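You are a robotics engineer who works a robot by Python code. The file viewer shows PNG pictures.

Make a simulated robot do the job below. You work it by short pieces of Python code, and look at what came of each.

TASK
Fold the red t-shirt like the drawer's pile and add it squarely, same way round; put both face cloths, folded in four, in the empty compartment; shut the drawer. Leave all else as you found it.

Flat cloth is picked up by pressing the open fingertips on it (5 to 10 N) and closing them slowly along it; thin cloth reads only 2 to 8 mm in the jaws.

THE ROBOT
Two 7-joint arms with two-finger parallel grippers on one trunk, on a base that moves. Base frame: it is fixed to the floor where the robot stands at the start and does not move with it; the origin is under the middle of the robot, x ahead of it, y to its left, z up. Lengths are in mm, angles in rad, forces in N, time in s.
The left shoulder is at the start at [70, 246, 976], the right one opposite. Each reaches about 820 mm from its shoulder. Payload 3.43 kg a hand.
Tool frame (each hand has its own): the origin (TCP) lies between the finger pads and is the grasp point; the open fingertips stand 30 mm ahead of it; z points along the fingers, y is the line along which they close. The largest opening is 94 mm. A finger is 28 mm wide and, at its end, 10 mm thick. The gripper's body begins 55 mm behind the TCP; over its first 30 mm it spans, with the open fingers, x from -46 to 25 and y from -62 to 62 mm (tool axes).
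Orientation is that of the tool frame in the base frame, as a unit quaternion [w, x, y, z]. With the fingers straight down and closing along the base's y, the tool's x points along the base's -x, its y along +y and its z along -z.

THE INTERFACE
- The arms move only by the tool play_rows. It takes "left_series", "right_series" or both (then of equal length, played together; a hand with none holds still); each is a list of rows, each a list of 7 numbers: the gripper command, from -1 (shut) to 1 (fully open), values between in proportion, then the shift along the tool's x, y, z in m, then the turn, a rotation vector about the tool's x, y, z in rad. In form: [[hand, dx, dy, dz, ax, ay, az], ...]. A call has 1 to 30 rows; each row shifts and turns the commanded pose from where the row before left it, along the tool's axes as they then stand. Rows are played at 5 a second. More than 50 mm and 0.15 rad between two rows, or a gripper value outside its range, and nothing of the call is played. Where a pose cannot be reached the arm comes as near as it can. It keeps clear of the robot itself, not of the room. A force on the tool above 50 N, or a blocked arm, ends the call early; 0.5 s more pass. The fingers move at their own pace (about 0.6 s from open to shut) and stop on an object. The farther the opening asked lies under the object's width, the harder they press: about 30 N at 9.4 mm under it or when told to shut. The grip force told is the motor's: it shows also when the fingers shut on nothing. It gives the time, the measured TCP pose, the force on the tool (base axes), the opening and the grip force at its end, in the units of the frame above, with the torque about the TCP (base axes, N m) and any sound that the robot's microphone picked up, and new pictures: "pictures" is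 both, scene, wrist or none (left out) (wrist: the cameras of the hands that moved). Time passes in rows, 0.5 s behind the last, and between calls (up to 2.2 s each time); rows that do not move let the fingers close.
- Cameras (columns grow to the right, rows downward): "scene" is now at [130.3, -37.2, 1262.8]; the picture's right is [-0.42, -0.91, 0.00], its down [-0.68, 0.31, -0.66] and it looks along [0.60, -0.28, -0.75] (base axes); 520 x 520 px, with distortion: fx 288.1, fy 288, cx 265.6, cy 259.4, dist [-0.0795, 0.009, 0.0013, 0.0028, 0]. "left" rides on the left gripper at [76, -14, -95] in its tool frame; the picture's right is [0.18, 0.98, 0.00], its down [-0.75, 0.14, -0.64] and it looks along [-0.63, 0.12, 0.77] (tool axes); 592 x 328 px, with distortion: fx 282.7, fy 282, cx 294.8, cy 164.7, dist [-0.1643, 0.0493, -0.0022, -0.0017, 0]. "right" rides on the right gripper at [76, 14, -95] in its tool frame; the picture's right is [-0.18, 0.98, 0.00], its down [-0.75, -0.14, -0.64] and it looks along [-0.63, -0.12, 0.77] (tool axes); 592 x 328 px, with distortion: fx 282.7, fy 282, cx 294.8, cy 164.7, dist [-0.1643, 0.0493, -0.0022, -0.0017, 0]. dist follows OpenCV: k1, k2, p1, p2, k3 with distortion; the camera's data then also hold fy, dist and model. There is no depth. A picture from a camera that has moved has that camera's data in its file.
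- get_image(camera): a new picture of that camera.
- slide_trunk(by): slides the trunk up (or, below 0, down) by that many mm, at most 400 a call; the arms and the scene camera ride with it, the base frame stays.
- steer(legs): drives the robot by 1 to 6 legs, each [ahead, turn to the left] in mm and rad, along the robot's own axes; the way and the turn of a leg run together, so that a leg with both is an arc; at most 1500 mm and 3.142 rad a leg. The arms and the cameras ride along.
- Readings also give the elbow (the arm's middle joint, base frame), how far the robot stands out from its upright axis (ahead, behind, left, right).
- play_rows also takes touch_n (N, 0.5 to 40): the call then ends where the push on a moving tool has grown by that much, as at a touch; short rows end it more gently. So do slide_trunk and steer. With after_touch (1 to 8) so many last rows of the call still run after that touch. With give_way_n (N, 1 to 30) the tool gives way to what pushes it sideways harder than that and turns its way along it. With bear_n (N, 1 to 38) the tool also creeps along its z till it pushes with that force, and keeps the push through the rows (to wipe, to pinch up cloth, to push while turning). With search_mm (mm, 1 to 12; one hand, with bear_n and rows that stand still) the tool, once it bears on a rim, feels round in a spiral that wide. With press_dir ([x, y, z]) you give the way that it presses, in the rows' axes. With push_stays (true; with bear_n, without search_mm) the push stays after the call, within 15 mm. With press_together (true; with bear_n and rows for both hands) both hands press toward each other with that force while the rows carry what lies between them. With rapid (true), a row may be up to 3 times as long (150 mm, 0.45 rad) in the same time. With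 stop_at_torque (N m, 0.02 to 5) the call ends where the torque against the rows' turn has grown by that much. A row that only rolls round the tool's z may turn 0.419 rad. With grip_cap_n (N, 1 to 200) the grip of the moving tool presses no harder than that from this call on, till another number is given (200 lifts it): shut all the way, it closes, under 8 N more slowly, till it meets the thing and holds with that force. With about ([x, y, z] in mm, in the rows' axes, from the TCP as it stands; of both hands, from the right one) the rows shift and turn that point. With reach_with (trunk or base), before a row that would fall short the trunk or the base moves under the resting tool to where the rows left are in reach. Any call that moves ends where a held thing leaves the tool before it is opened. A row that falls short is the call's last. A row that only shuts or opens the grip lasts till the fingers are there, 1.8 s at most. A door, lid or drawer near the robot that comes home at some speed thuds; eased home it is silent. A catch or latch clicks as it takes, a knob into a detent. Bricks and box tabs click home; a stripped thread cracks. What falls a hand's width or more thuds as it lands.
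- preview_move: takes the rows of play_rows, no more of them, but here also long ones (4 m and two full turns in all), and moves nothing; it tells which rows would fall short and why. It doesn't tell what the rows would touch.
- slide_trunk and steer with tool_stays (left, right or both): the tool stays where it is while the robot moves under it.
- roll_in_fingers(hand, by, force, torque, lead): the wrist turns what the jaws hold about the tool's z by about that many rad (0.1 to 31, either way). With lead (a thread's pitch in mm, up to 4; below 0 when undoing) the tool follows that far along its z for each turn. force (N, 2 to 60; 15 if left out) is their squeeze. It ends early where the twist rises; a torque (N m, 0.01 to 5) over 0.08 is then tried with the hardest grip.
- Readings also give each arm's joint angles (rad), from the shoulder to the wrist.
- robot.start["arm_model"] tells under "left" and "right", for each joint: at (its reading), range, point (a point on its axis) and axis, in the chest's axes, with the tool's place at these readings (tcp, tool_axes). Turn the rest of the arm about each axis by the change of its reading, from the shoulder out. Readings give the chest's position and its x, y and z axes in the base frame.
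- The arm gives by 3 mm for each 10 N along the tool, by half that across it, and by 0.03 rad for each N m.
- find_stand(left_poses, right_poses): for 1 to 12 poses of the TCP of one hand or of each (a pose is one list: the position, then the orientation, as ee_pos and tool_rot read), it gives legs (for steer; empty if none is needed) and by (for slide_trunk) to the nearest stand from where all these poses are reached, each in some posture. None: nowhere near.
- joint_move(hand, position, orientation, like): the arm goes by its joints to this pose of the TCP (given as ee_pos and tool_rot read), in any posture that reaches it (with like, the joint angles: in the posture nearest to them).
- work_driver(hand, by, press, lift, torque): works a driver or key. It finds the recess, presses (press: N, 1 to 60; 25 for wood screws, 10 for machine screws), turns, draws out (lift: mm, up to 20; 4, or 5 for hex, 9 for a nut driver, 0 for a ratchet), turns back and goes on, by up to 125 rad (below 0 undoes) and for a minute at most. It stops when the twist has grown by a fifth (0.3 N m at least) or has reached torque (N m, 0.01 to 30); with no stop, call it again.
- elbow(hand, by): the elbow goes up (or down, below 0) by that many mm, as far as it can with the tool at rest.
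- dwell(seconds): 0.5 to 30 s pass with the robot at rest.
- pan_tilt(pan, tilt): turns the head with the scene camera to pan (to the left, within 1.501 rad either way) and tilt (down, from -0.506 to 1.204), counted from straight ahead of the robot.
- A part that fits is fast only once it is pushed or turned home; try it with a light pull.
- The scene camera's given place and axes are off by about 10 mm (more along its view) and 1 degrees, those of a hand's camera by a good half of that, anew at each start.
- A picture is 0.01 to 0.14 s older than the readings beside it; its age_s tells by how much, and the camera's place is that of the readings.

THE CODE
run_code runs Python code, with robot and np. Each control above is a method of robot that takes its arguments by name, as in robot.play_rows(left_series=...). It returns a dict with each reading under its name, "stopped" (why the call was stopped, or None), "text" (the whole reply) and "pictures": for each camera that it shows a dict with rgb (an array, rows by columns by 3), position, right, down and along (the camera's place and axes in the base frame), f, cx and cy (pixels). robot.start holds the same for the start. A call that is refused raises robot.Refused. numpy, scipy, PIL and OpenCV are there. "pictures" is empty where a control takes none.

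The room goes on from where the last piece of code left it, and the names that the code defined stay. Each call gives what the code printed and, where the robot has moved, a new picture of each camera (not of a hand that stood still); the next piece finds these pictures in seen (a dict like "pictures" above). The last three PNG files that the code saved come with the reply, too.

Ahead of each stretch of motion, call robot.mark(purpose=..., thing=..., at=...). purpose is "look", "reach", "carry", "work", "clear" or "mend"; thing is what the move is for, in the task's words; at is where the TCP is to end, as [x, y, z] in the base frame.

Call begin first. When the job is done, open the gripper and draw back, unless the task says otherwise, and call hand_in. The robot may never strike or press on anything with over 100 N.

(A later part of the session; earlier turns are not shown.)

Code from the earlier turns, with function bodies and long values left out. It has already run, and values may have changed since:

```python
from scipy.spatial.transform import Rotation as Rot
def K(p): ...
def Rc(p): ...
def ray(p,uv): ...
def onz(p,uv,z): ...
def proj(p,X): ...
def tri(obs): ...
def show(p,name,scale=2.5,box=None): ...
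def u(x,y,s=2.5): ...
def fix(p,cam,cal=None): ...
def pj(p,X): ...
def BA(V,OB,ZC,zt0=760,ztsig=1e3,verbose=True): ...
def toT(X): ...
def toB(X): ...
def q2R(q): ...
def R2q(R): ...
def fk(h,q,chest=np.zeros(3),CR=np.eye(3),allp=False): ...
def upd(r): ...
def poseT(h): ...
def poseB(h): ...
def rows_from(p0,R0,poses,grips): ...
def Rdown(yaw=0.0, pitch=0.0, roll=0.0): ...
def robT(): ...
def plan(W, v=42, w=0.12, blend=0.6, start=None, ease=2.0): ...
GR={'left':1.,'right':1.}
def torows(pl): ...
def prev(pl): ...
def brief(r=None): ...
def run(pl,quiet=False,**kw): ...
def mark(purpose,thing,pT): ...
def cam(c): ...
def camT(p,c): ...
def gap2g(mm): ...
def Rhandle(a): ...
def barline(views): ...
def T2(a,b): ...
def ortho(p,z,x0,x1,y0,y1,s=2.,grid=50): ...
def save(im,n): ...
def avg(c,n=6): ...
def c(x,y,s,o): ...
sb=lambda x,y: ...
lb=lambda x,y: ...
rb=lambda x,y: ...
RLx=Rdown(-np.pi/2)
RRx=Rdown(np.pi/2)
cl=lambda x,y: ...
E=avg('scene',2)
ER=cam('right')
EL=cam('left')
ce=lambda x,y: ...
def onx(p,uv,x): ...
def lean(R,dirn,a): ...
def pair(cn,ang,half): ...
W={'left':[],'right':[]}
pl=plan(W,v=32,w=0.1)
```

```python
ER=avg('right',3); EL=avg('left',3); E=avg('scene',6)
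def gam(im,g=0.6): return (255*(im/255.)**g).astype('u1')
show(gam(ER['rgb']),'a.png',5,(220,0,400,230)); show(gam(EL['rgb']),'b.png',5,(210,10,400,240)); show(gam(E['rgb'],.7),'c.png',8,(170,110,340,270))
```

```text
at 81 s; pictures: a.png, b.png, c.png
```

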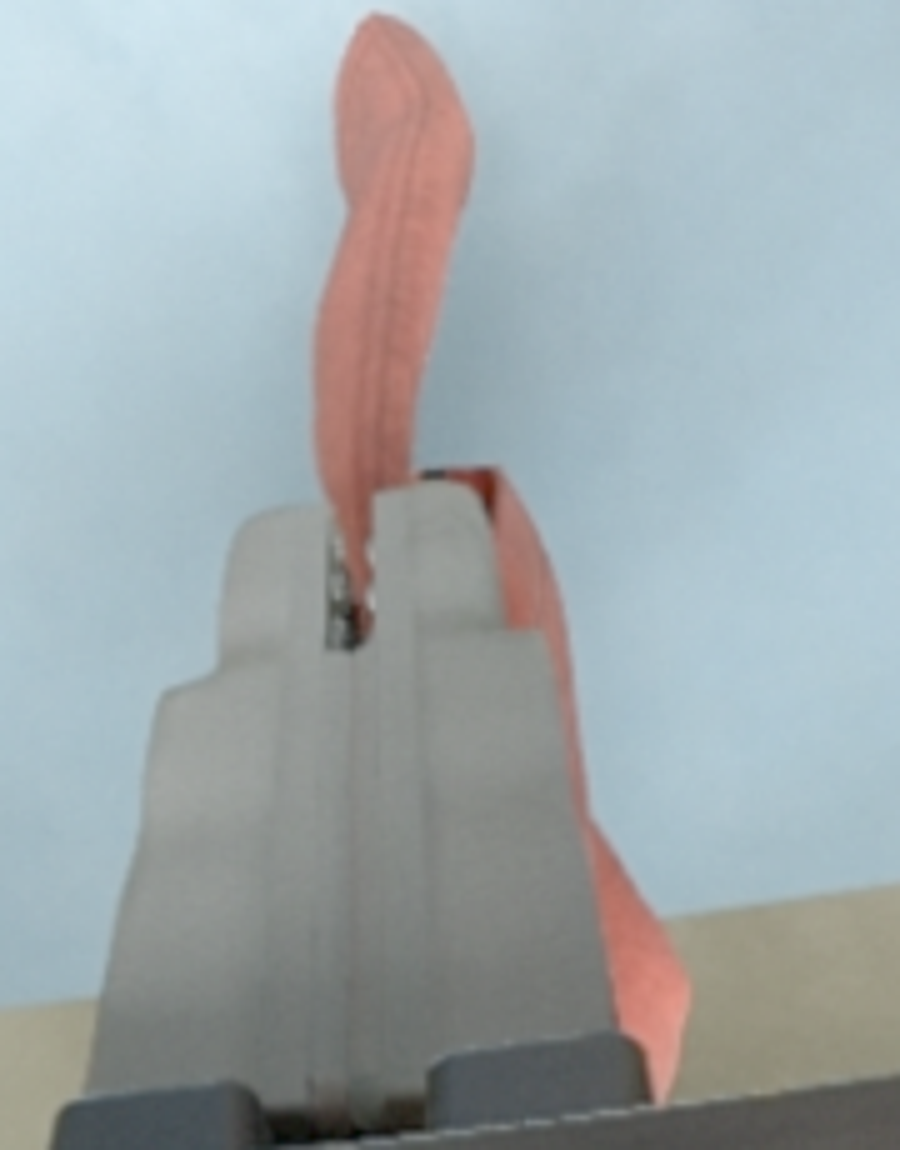

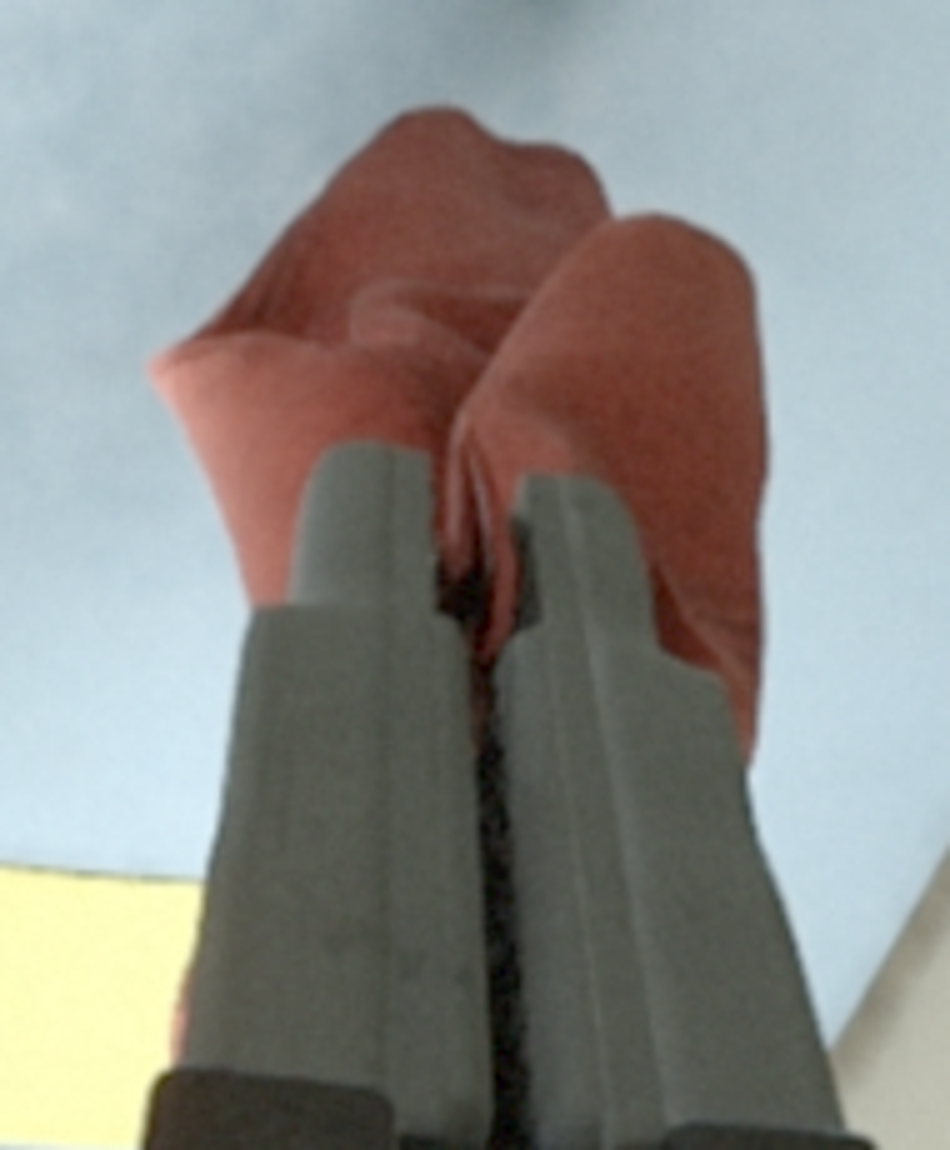

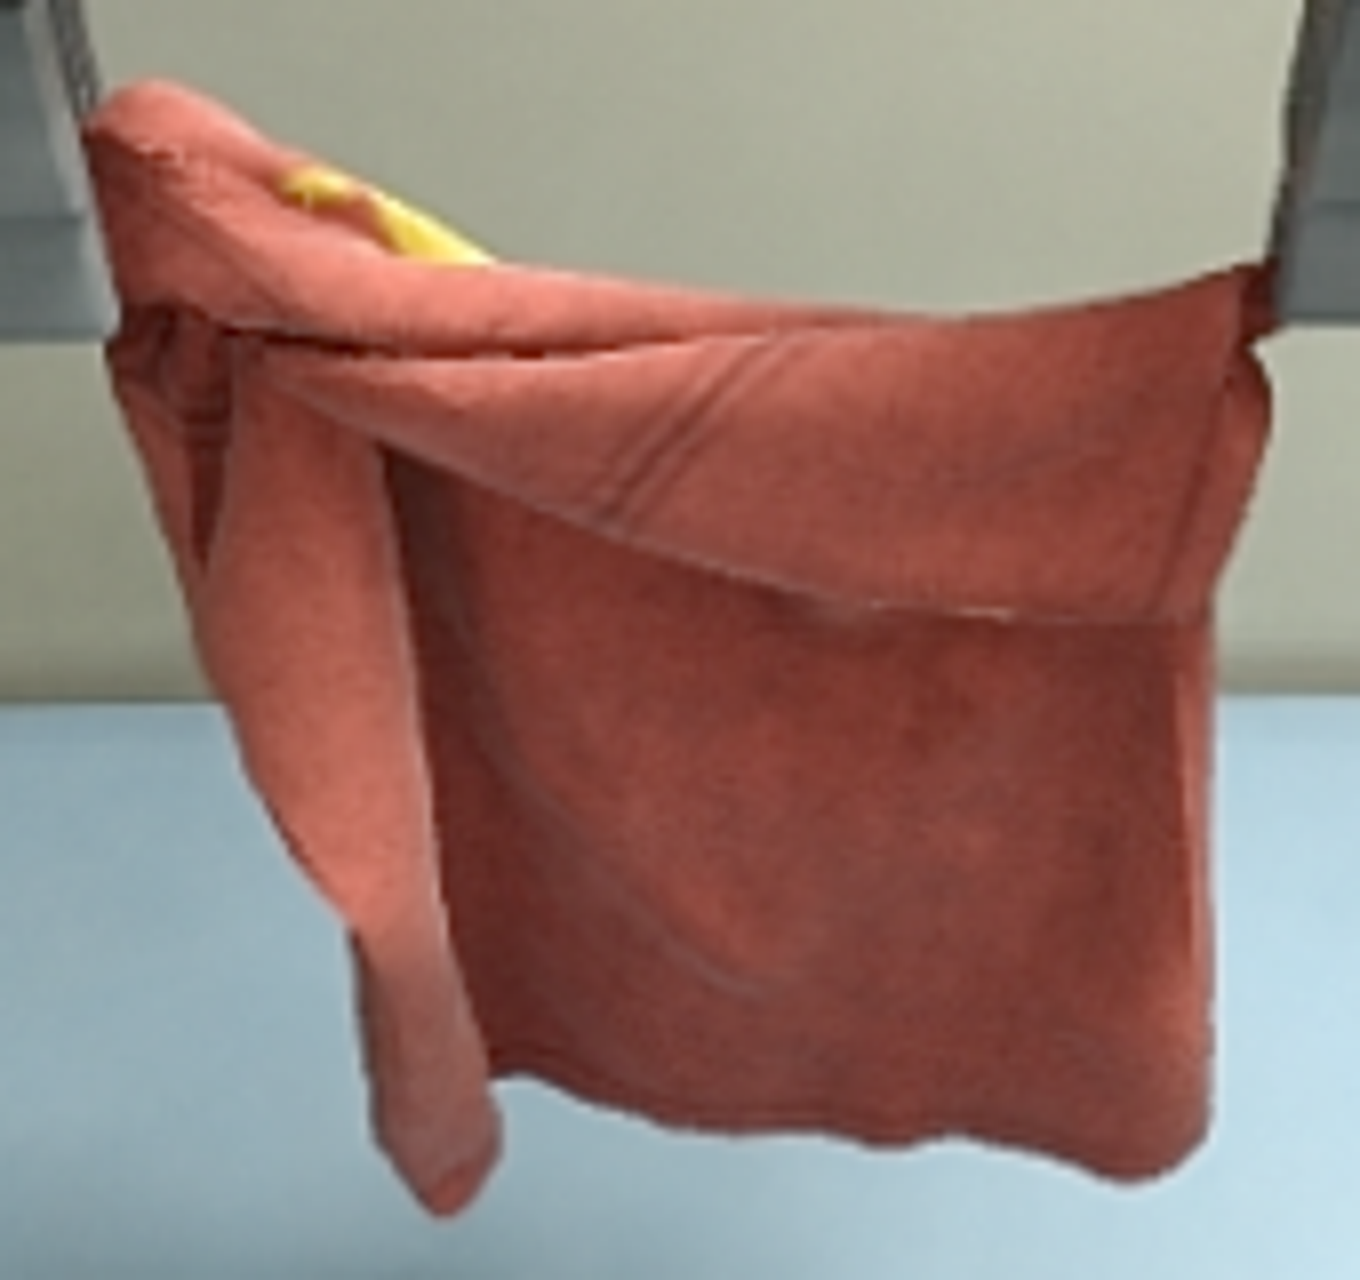

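```python
W={'left':[],'right':[]}
for cn,ang,ll,lr in [((320,1260,1270),-30,0,0),((290,1350,1235),-60,0,0.2),((270,1420,1190),-88,0.0,0.35),((270,1370,1125),-90,0.1,0.3),((270,1200,975),-90,0.35,0.1),((270,1030,850),-90,0.55,0.0)]:
    a=np.radians(ang); pl_,pr_=pair(cn,a,131)
    W['left'].append((pl_,lean(Rdown(-np.pi/2+a),np.radians(-35),ll),-1)); W['right'].append((pr_,lean(Rdown(np.pi/2+a),np.radians(70),lr),-1))
pl=plan(W,v=32,w=0.1)
mark('work','red t-shirt',W['left'][-1][0])
if prev(pl): run(pl)
E=avg('scene',2); show(E,'a.png',4,(130,200,420,440))
```

```text
35 rows: every row is in reach
left [ 400.2 1028.7  849.8] z [0.43, -0.3, -0.85] y [-0.07, -0.95, 0.3] F [-0.7  1.1  0.1] gap 7.1 gf 12.3 q [1.41, -0.16, 0.99, 0.96, -1.67, -0.68, -1.51]
right [ 138.7 1029.7  849. ] z [0.0, -0.0, -1.0] y [-0.0, 1.0, -0.0] F [0.5 0.4 0.6] gap 2.6 gf 29.7 q [2.06, 0.04, 0.4, 2.19, -1.72, -0.44, 2.12]
t 90.1 robot [-179.8 1155.7    0.2] chest z 1241.0 stopped None
>> ["left joints allow a turn about the tool's z of: [1.396, -4.712]", "right joints allow a turn about the tool's z of: [0.873, -2.967]"]
at 91 s; pictures: scene, right, left, a.png
```

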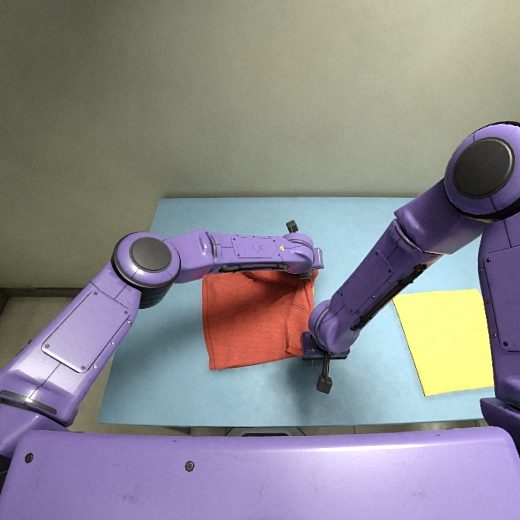

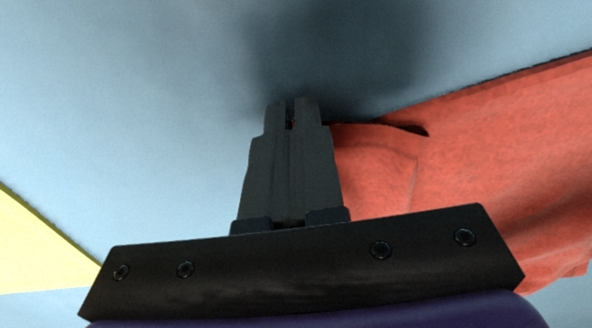

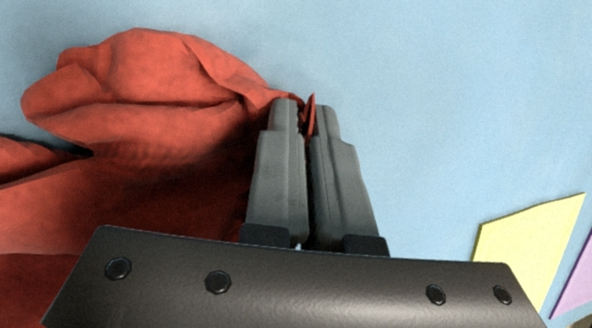

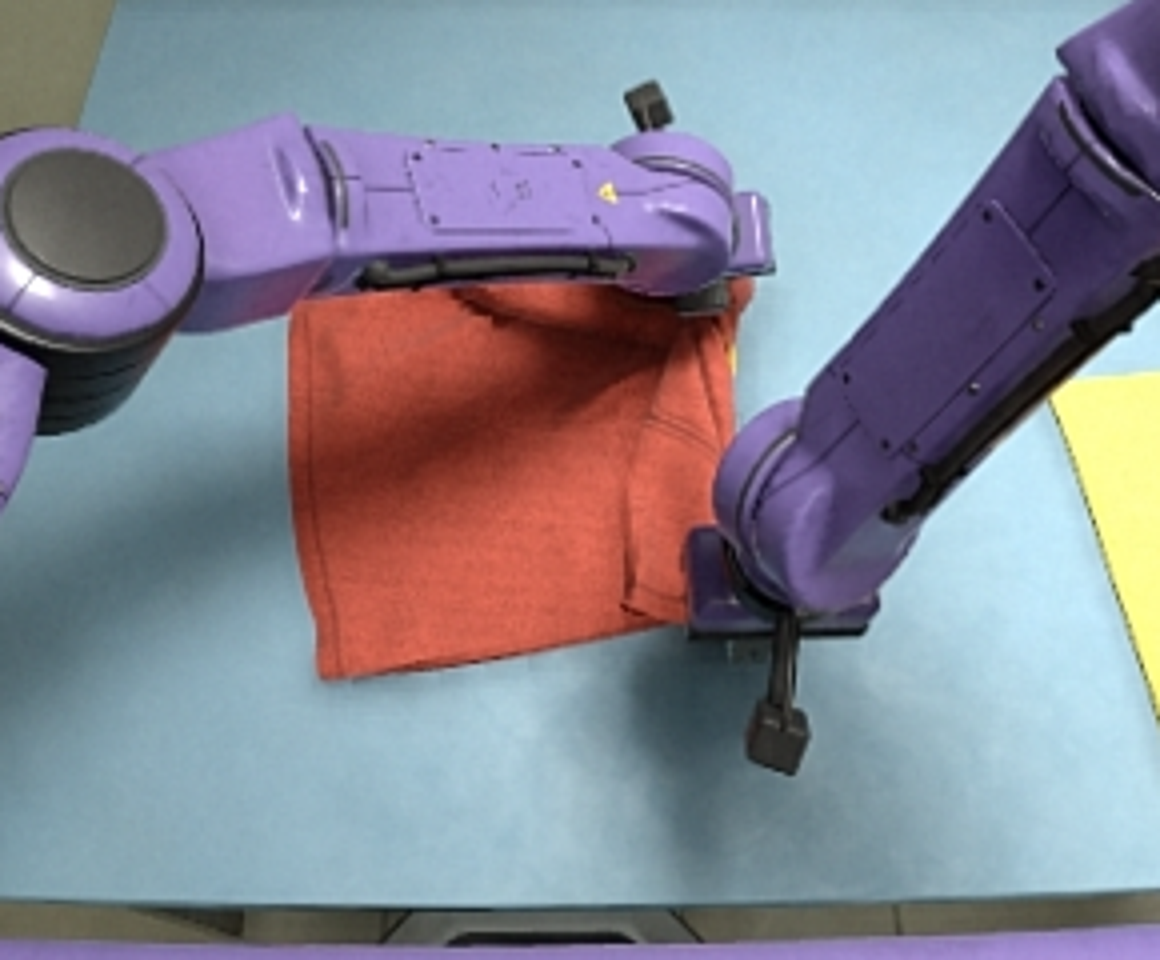

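```python
pL,RL_=poseT('left'); pR,RR_=poseT('right')
mark('clear','red t-shirt',[240,1290,1000])
upd(robot.play_rows(left_series=[[gap2g(40),0,0,0,0,0,0]],right_series=[[gap2g(35),0,0,0,0,0,0]])); GR.update(left=gap2g(40),right=gap2g(35))
pl=plan({'left':[(pL+[-15,10,75],RL_,None),([240,1290,1000],RLx,1)],'right':[(pR+[0,-10,75],RR_,None),([330,940,1000],RRx,1)]},v=35,w=0.13)
if prev(pl): run(pl)
E=avg('scene',4); EL=avg('left',2); ER=avg('right',2)
save(ortho(E,805,80,560,930,1430,2.4),'a.png'); show(ER,'b.png',3,(100,0,500,250)); show(EL,'c.png',3,(100,0,500,250))
```

```text
17 rows: every row is in reach
left [ 240.  1290.1 1000.5] z [0.0, -0.0, -1.0] y [1.0, 0.0, 0.0] F [-0.2 -0.5  0. ] gap 93.4 gf 0.1 q [2.14, 0.61, 0.81, 2.07, -0.98, -1.19, -0.04]
right [330.4 940.  999.6] z [-0.0, 0.0, -1.0] y [-1.0, 0.0, 0.0] F [-0.4 -0.3  0. ] gap 92.8 gf 0.1 q [2.1, 0.69, 0.74, 1.77, -0.87, -1.25, -0.41]
t 95.6 robot [-179.8 1155.7    0.2] chest z 1241.5 stopped None
>> ["left joints allow a turn about the tool's z of: [3.142, -4.189]", "right joints allow a turn about the tool's z of: [4.538, -2.793]"]
at 96 s; pictures: scene, right, left, a.png, b.png, c.png
```

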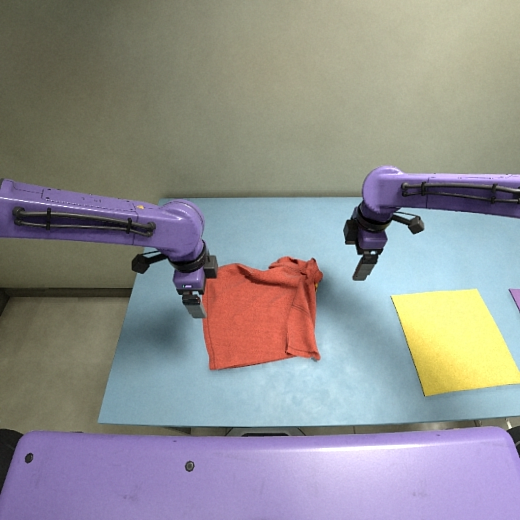

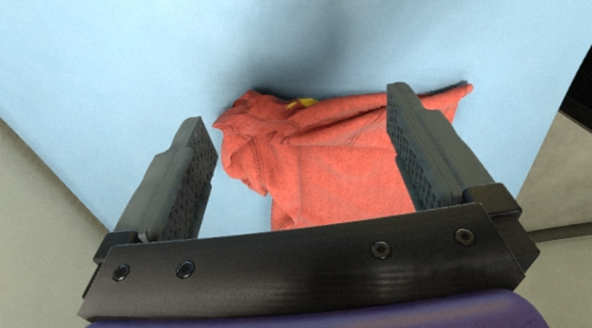

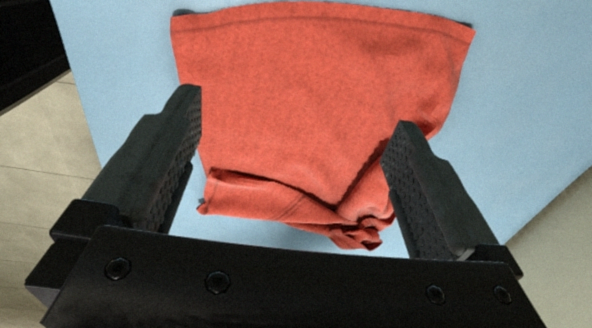

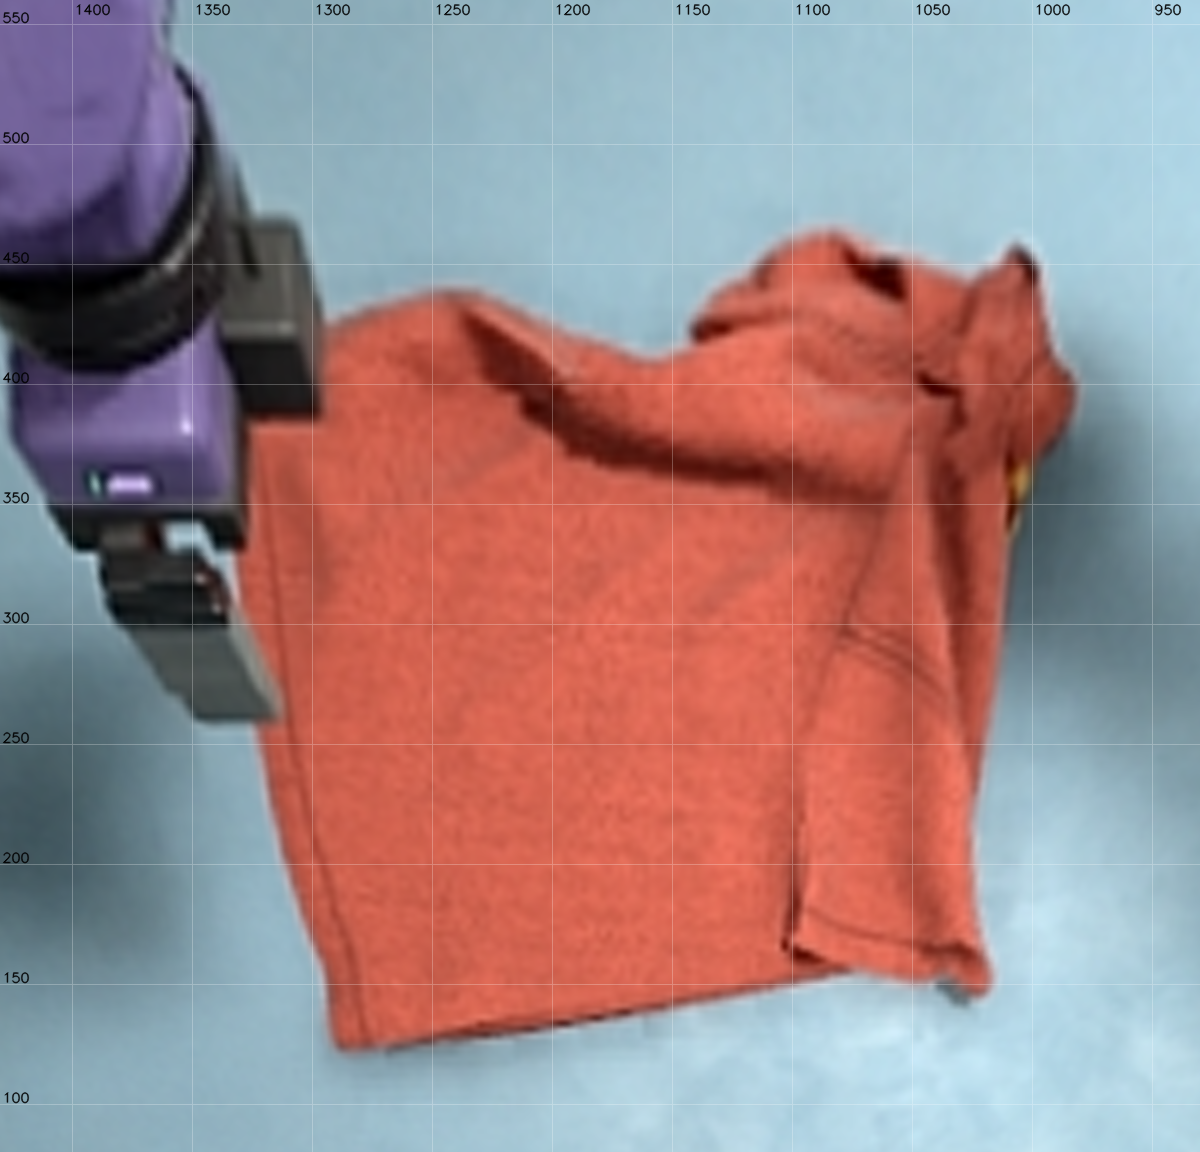

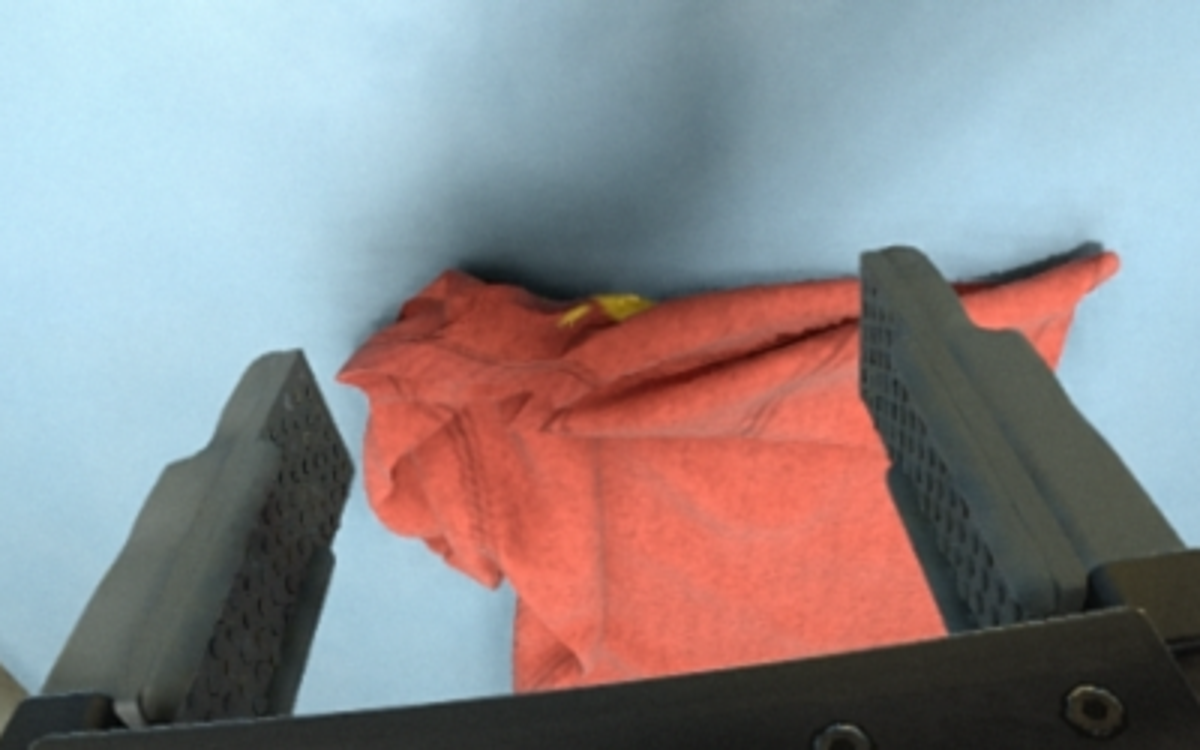

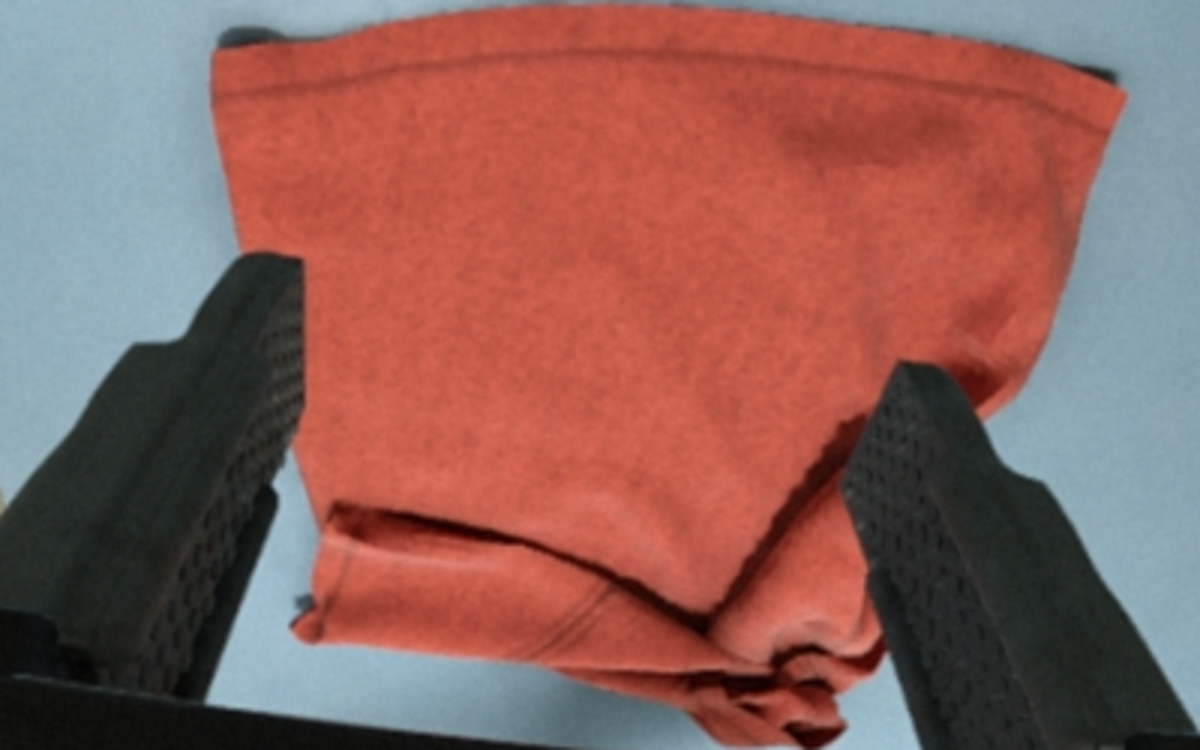

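```python
c3=lambda x,y:c(x,y,3,(100,0))
HN,HF=onz(EL,[c3(213,50),c3(1127,93)],804); print(HN,HF,np.linalg.norm(HF-HN))
print(onz(EL,[c3(300,42),c3(1040,68),c3(225,150),c3(1085,200)],804))
save(ortho(EL,804,80,480,1150,1430,3),'a.png')
mark('reach','red t-shirt',[135,1280,900])
r=upd(robot.steer(legs=[[70,0]])); brief(r)
```

```text
[ 121. 1287.  804.] [ 418.8 1334.5  804. ] 301.593711729083
[[ 149.  1293.3  804. ]
 [ 384.3 1333.8  804. ]
 [ 123.7 1254.4  804. ]
 [ 423.5 1296.4  804. ]]
left [ 308.5 1290.2 1001.5] z [0.0, -0.0, -1.0] y [1.0, -0.0, 0.0] F [-0.6  0.1  0. ] gap 93.4 gf 0.0 q [2.14, 0.6, 0.81, 2.07, -0.98, -1.19, -0.04]
right [ 398.6  940.8 1000.8] z [0.0, 0.0, -1.0] y [-1.0, 0.0, -0.0] F [-0.   0.1  0.2] gap 92.8 gf 0.1 q [2.11, 0.69, 0.74, 1.77, -0.87, -1.25, -0.4]
t 97.4 robot [-107.6 1158.7    0.2] chest z 1241.6 stopped None
at 97 s; pictures: scene, right, left, a.png
```

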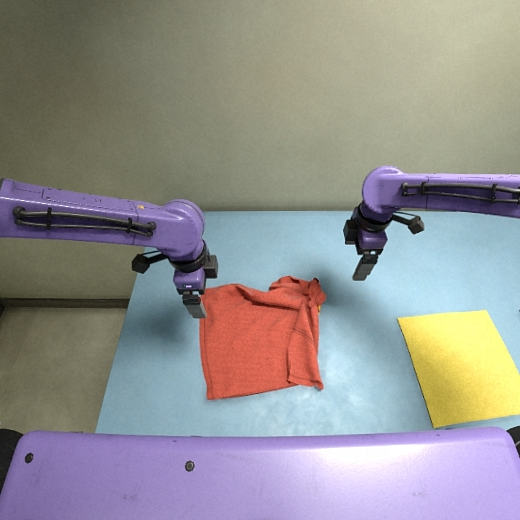

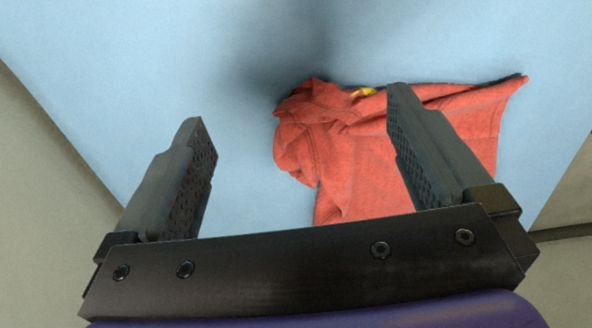

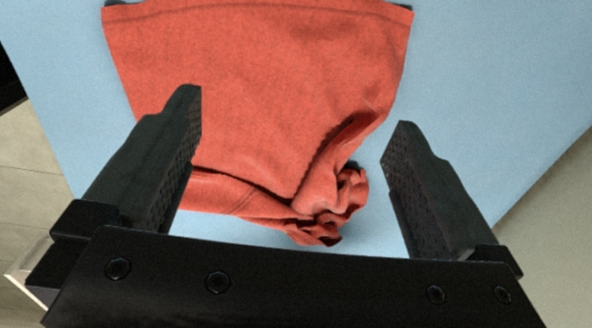

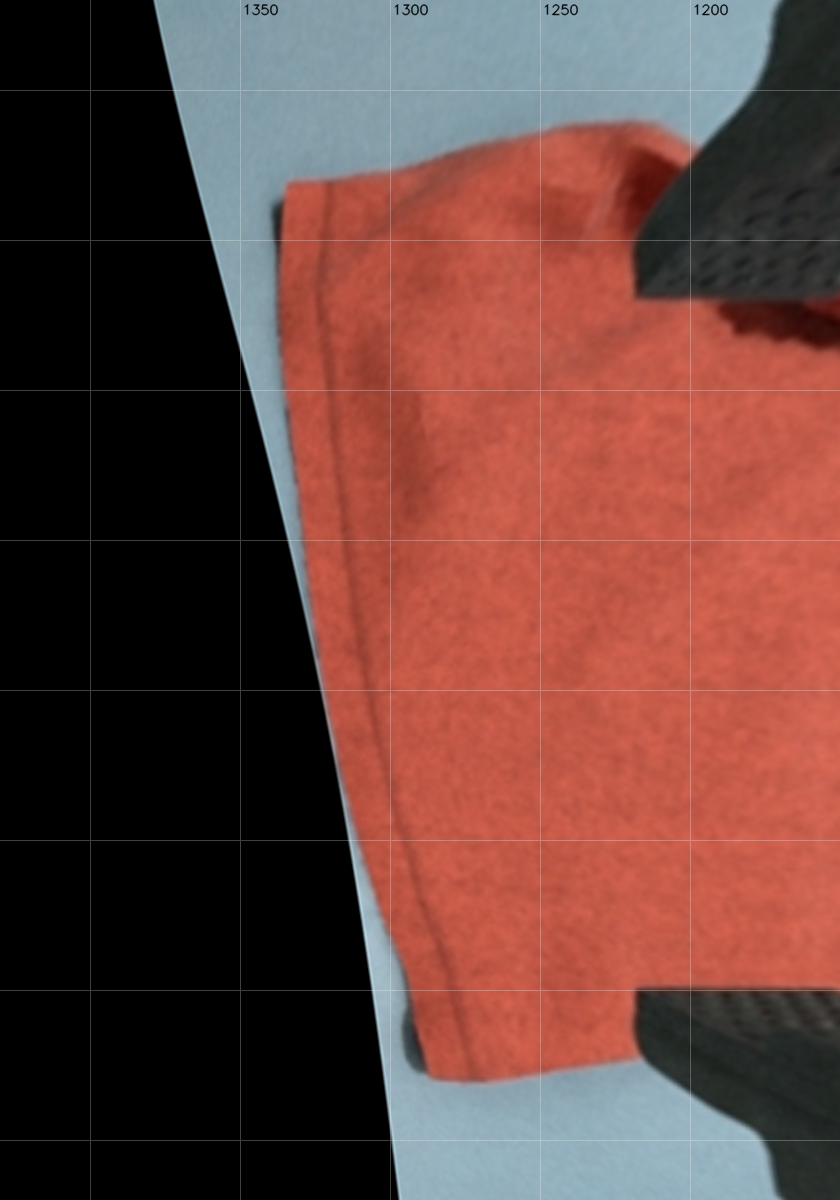

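```python
RLh=Rdown(np.radians(10)); RRh=lean(Rdown(np.radians(187)),np.radians(7),np.radians(22))
gL=np.array([140,1275,837.]); gR=np.array([398,1319,840.]); g=gap2g(50)
pl=plan({'left':[([230,1300,950],Rdown(np.radians(-35)),g),(gL+[0,0,45],RLh,g),(gL,RLh,g)],'right':[([405,1150,960],lean(Rdown(np.radians(145)),0.5,0.2),g),(gR+[0,0,45],RRh,g),(gR,RRh,g)]},v=[40,35,18])
mark('reach','red t-shirt',gR)
if prev(pl):
    run(pl,quiet=True)
    r=upd(robot.play_rows(left_series=[[g,0,0,0,0,0,0]]*4,right_series=[[g,0,0,0,0,0,0]]*4,bear_n=7)); brief(r)
```

```text
20 rows: every row is in reach
left [ 142.2 1274.6  832.4] z [-0.0, -0.01, -1.0] y [-0.17, 0.98, -0.01] F [0.2 0.5 3.3] gap 50.0 gf 0.1 q [1.84, 0.2, 0.52, 2.3, -1.95, -0.79, 2.6]
right [ 402.4 1319.4  835. ] z [0.37, 0.04, -0.93] y [0.12, -0.99, 0.0] F [-0.9 -0.9  4. ] gap 49.7 gf 0.0 q [1.37, -0.38, 0.97, 0.86, -1.5, -1.09, -1.48]
t 103.3 robot [-107.5 1158.7    0.2] chest z 1240.9 stopped None
>> ['left_mean force: [0.07, 0.13, 1.92]', 'right_mean force: [-0.67, -0.24, 1.67]', "left joints allow a turn about the tool's z of: [2.269, -0.524]", "right joints allow a turn about the tool's z of: [2.967, -1.396]"]
at 103 s; pictures: scene, right, left
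```

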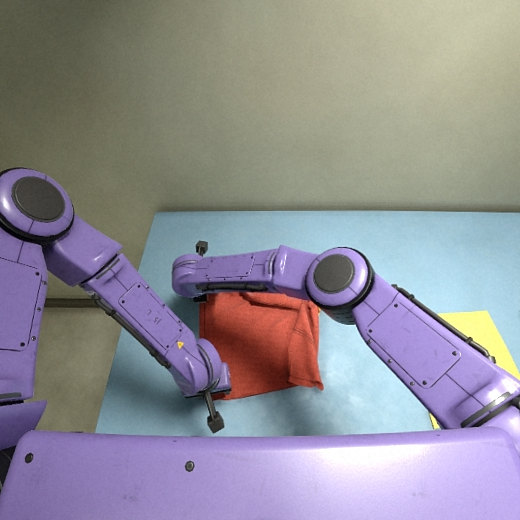

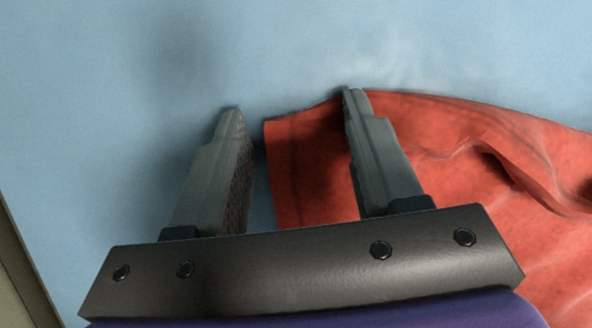

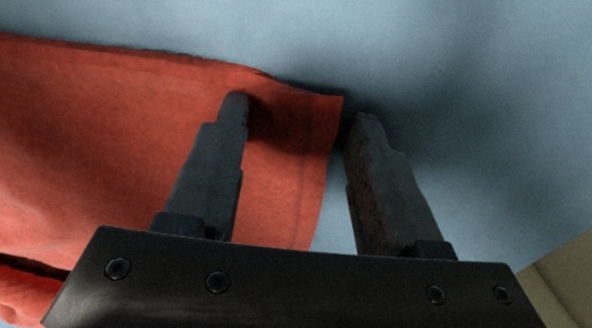

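```python
def pinch(hands,n=4,bear=7,hold=1):
    kw={}
    for h in hands:
        g0=GR[h]; kw[h+'_series']=[[g0,0,0,0,0,0,0]]*hold+[[g0-(g0+1)*k/n,0,0,0,0,0,0] for k in range(1,n+1)]; GR[h]=-1
    r=upd(robot.play_rows(bear_n=bear,**kw)); brief(r); return r
pinch(['left','right'])
mark('work','red t-shirt',[395,1300,900])
run(plan({'left':[([143,1256,895],RLh,-1)],'right':[([400,1300,900],RRh,-1)]},v=20))
```

```text
left [ 141.7 1273.8  832.4] z [-0.0, -0.01, -1.0] y [-0.18, 0.98, -0.01] F [ 0.7 -1.1  5.5] gap 4.7 gf 6.6 q [1.84, 0.21, 0.52, 2.3, -1.95, -0.79, 2.61]
right [ 403.3 1319.2  834.9] z [0.37, 0.04, -0.93] y [0.12, -0.99, 0.0] F [ 0.3 -0.8  7.8] gap 4.5 gf 7.3 q [1.37, -0.39, 0.96, 0.85, -1.5, -1.09, -1.48]
t 115.3 robot [-107.4 1158.8    0.2] chest z 1240.8 stopped None
>> ['left_mean force: [-0.11, -0.62, 6.91]', 'right_mean force: [-1.08, -0.65, 7.14]', "left joints allow a turn about the tool's z of: [2.269, -0.524]", "right joints allow a turn about the tool's z of: [2.269, -1.396]"]
left [ 143.2 1256.4  892.5] z [-0.0, 0.01, -1.0] y [-0.17, 0.99, 0.01] F [-0.1 -0.  -0.5] gap 4.5 gf 5.8 q [2.04, 0.18, 0.62, 2.4, -1.69, -0.78, 2.51]
right [ 399.7 1300.   897.1] z [0.37, 0.05, -0.93] y [0.12, -0.99, -0.01] F [ 0.4 -0.7 -0.1] gap 4.3 gf 6.1 q [1.52, -0.22, 1.09, 1.16, -1.51, -1.2, -1.36]
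t 116.9 robot [-107.5 1158.7    0.2] chest z 1243.8 stopped None
>> ["left joints allow a turn about the tool's z of: [3.84, -0.524]", "right joints allow a turn about the tool's z of: [4.363, -1.571]"]
at 117 s; pictures: scene, right, left
```

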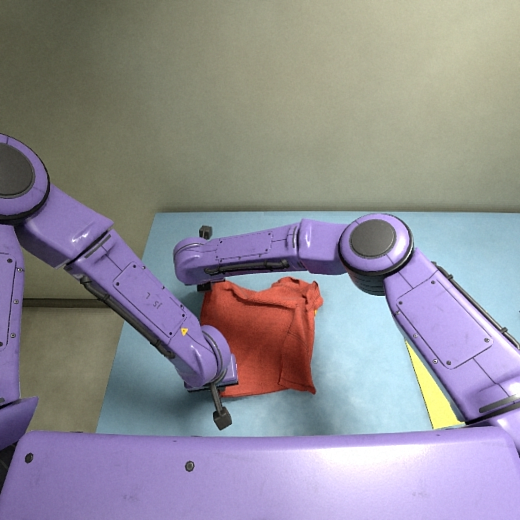

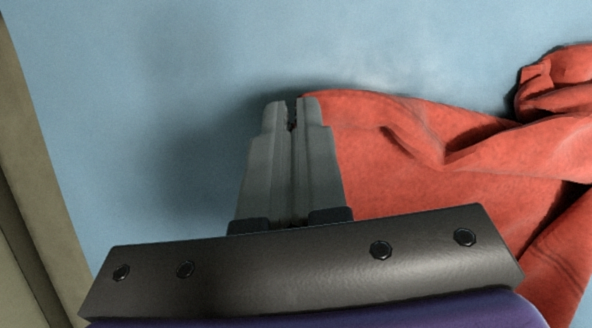

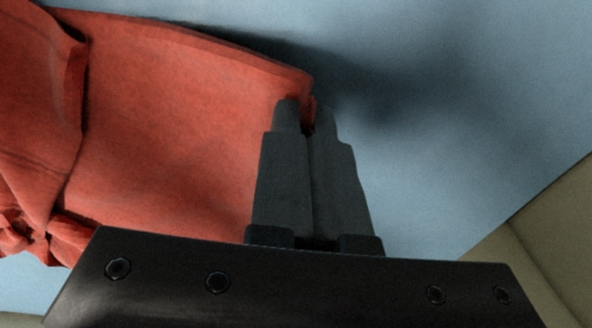

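```python
W={'left':[],'right':[]}
for cn,ang,lr in [((285,1235,990),85,0.33),((300,1190,1110),55,0.2),((320,1165,1230),22,0.05),((330,1158,1320),0,0.)]:
    a=np.radians(ang); pl_,pr_=pair(cn,a,132)
    W['left'].append((pl_,Rdown(-np.pi/2+a),-1)); W['right'].append((pr_,lean(Rdown(np.pi/2+a),0.1,lr),-1))
pl=plan(W,v=32,w=0.11)
mark('work','red t-shirt',W['left'][-1][0])
if prev(pl): run(pl)
E=avg('scene',2); show(gam(E['rgb'],.8),'a.png',4,(130,80,410,380))
```

```text
20 rows: every row is in reach
left [ 328.5 1291.2 1320.9] z [0.0, -0.01, -1.0] y [1.0, 0.0, 0.0] F [-0.6  0.1 -0.3] gap 4.5 gf 6.2 q [2.45, 0.62, 1.26, 1.65, -0.09, -2.18, 0.17]
right [ 330.7 1026.8 1320.7] z [-0.0, -0.0, -1.0] y [-1.0, 0.01, 0.0] F [-0.4  0.1 -0.5] gap 4.2 gf 6.6 q [2.65, 0.53, 0.99, 1.64, -0.02, -2.01, -0.04]
t 121.9 robot [-107.5 1158.7    0.2] chest z 1241.8 stopped None
>> ["left joints allow a turn about the tool's z of: [3.84, -3.491]", "right joints allow a turn about the tool's z of: [3.491, -3.84]"]
at 123 s; pictures: scene, right, left, a.png
```

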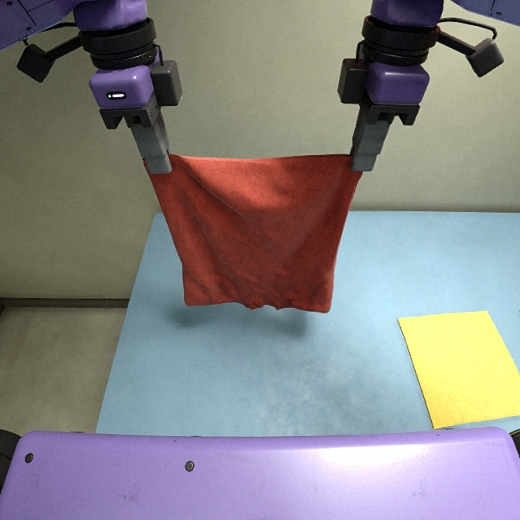

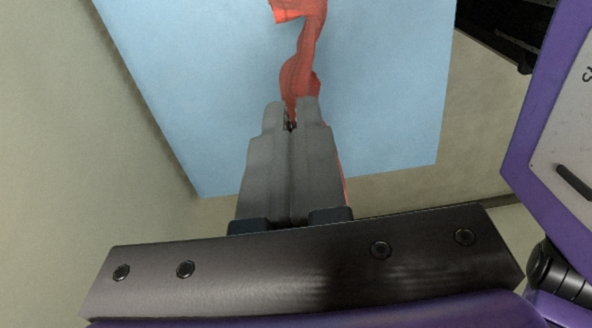

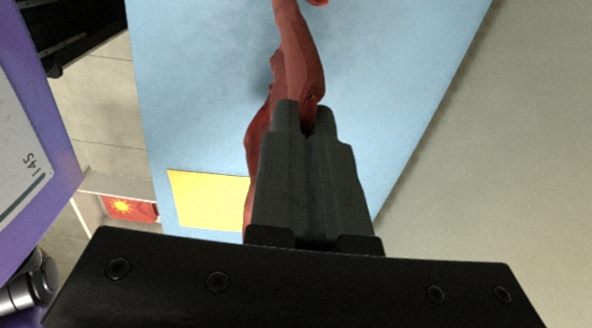

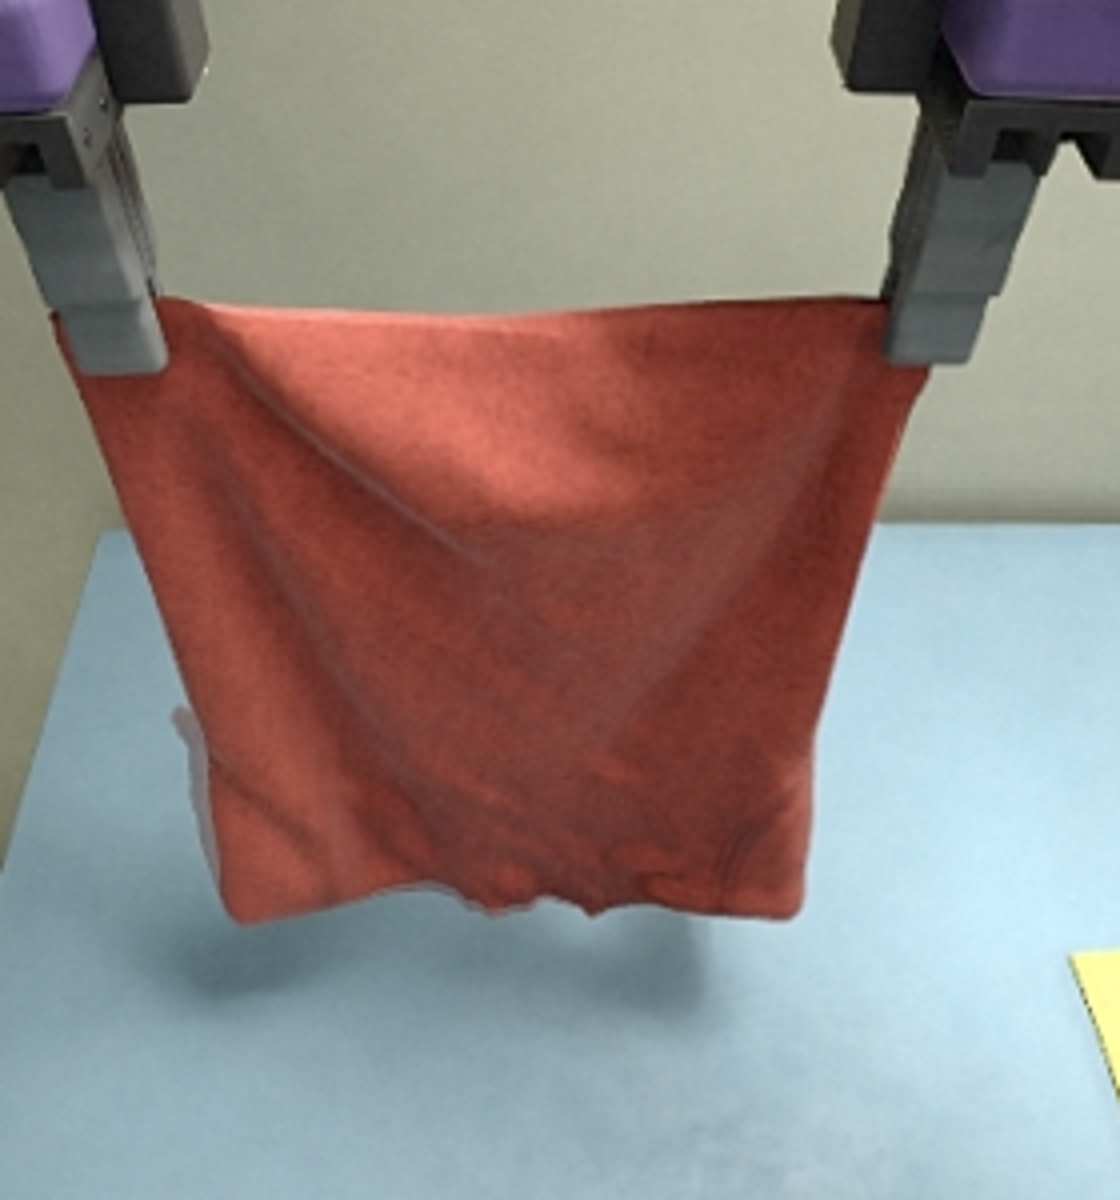

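```python
def onx1(p,uv,x): return onx(p,[uv],x)[0]
print(onx(E,[c(497,915,4,(130,80)),c(245,922,4,(130,80)),c(795,918,4,(130,80))],325))
W={'left':[],'right':[]}
for (x,z),l in [((165,1255),0),((205,1205),0.05),((400,1020),0.3),((560,870),0.5),((603,846),0.55)]:
    pl_,pr_=pair((x,1165,z),0,133)
    W['left'].append((pl_,lean(RLx,0,l),-1)); W['right'].append((pr_,lean(RRx,0,l),-1))
pl=plan(W,v=[30,25,30,30,20],w=0.1)
mark('work','red t-shirt',W['left'][-1][0])
if prev(pl): run(pl)
E=avg('scene',2); show(E,'a.png',4,(120,200,420,440))
```

```text
[[ 325.  1181.   872.3]
 [ 325.  1340.9  862.8]
 [ 325.   994.   864.7]]
30 rows: every row is in reach
left [ 603.4 1298.9  845.9] z [0.52, 0.0, -0.85] y [0.85, -0.01, 0.52] F [-0.5  0.6 -0.6] gap 4.4 gf 5.7 q [1.34, 0.2, 1.14, 0.76, -1.66, -0.76, -0.49]
right [ 602.6 1031.5  846.4] z [0.52, -0.0, -0.85] y [-0.85, -0.01, -0.52] F [-0.1 -1.3  0.9] gap 4.0 gf 6.4 q [1.39, 0.14, 1.0, 0.76, -1.57, -0.73, -0.44]
t 130.5 robot [-107.5 1158.7    0.2] chest z 1241.3 stopped None
>> ["left joints allow a turn about the tool's z of: [2.443, -3.491]", "right joints allow a turn about the tool's z of: [3.316, -2.443]"]
at 131 s; pictures: scene, right, left, a.png
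```

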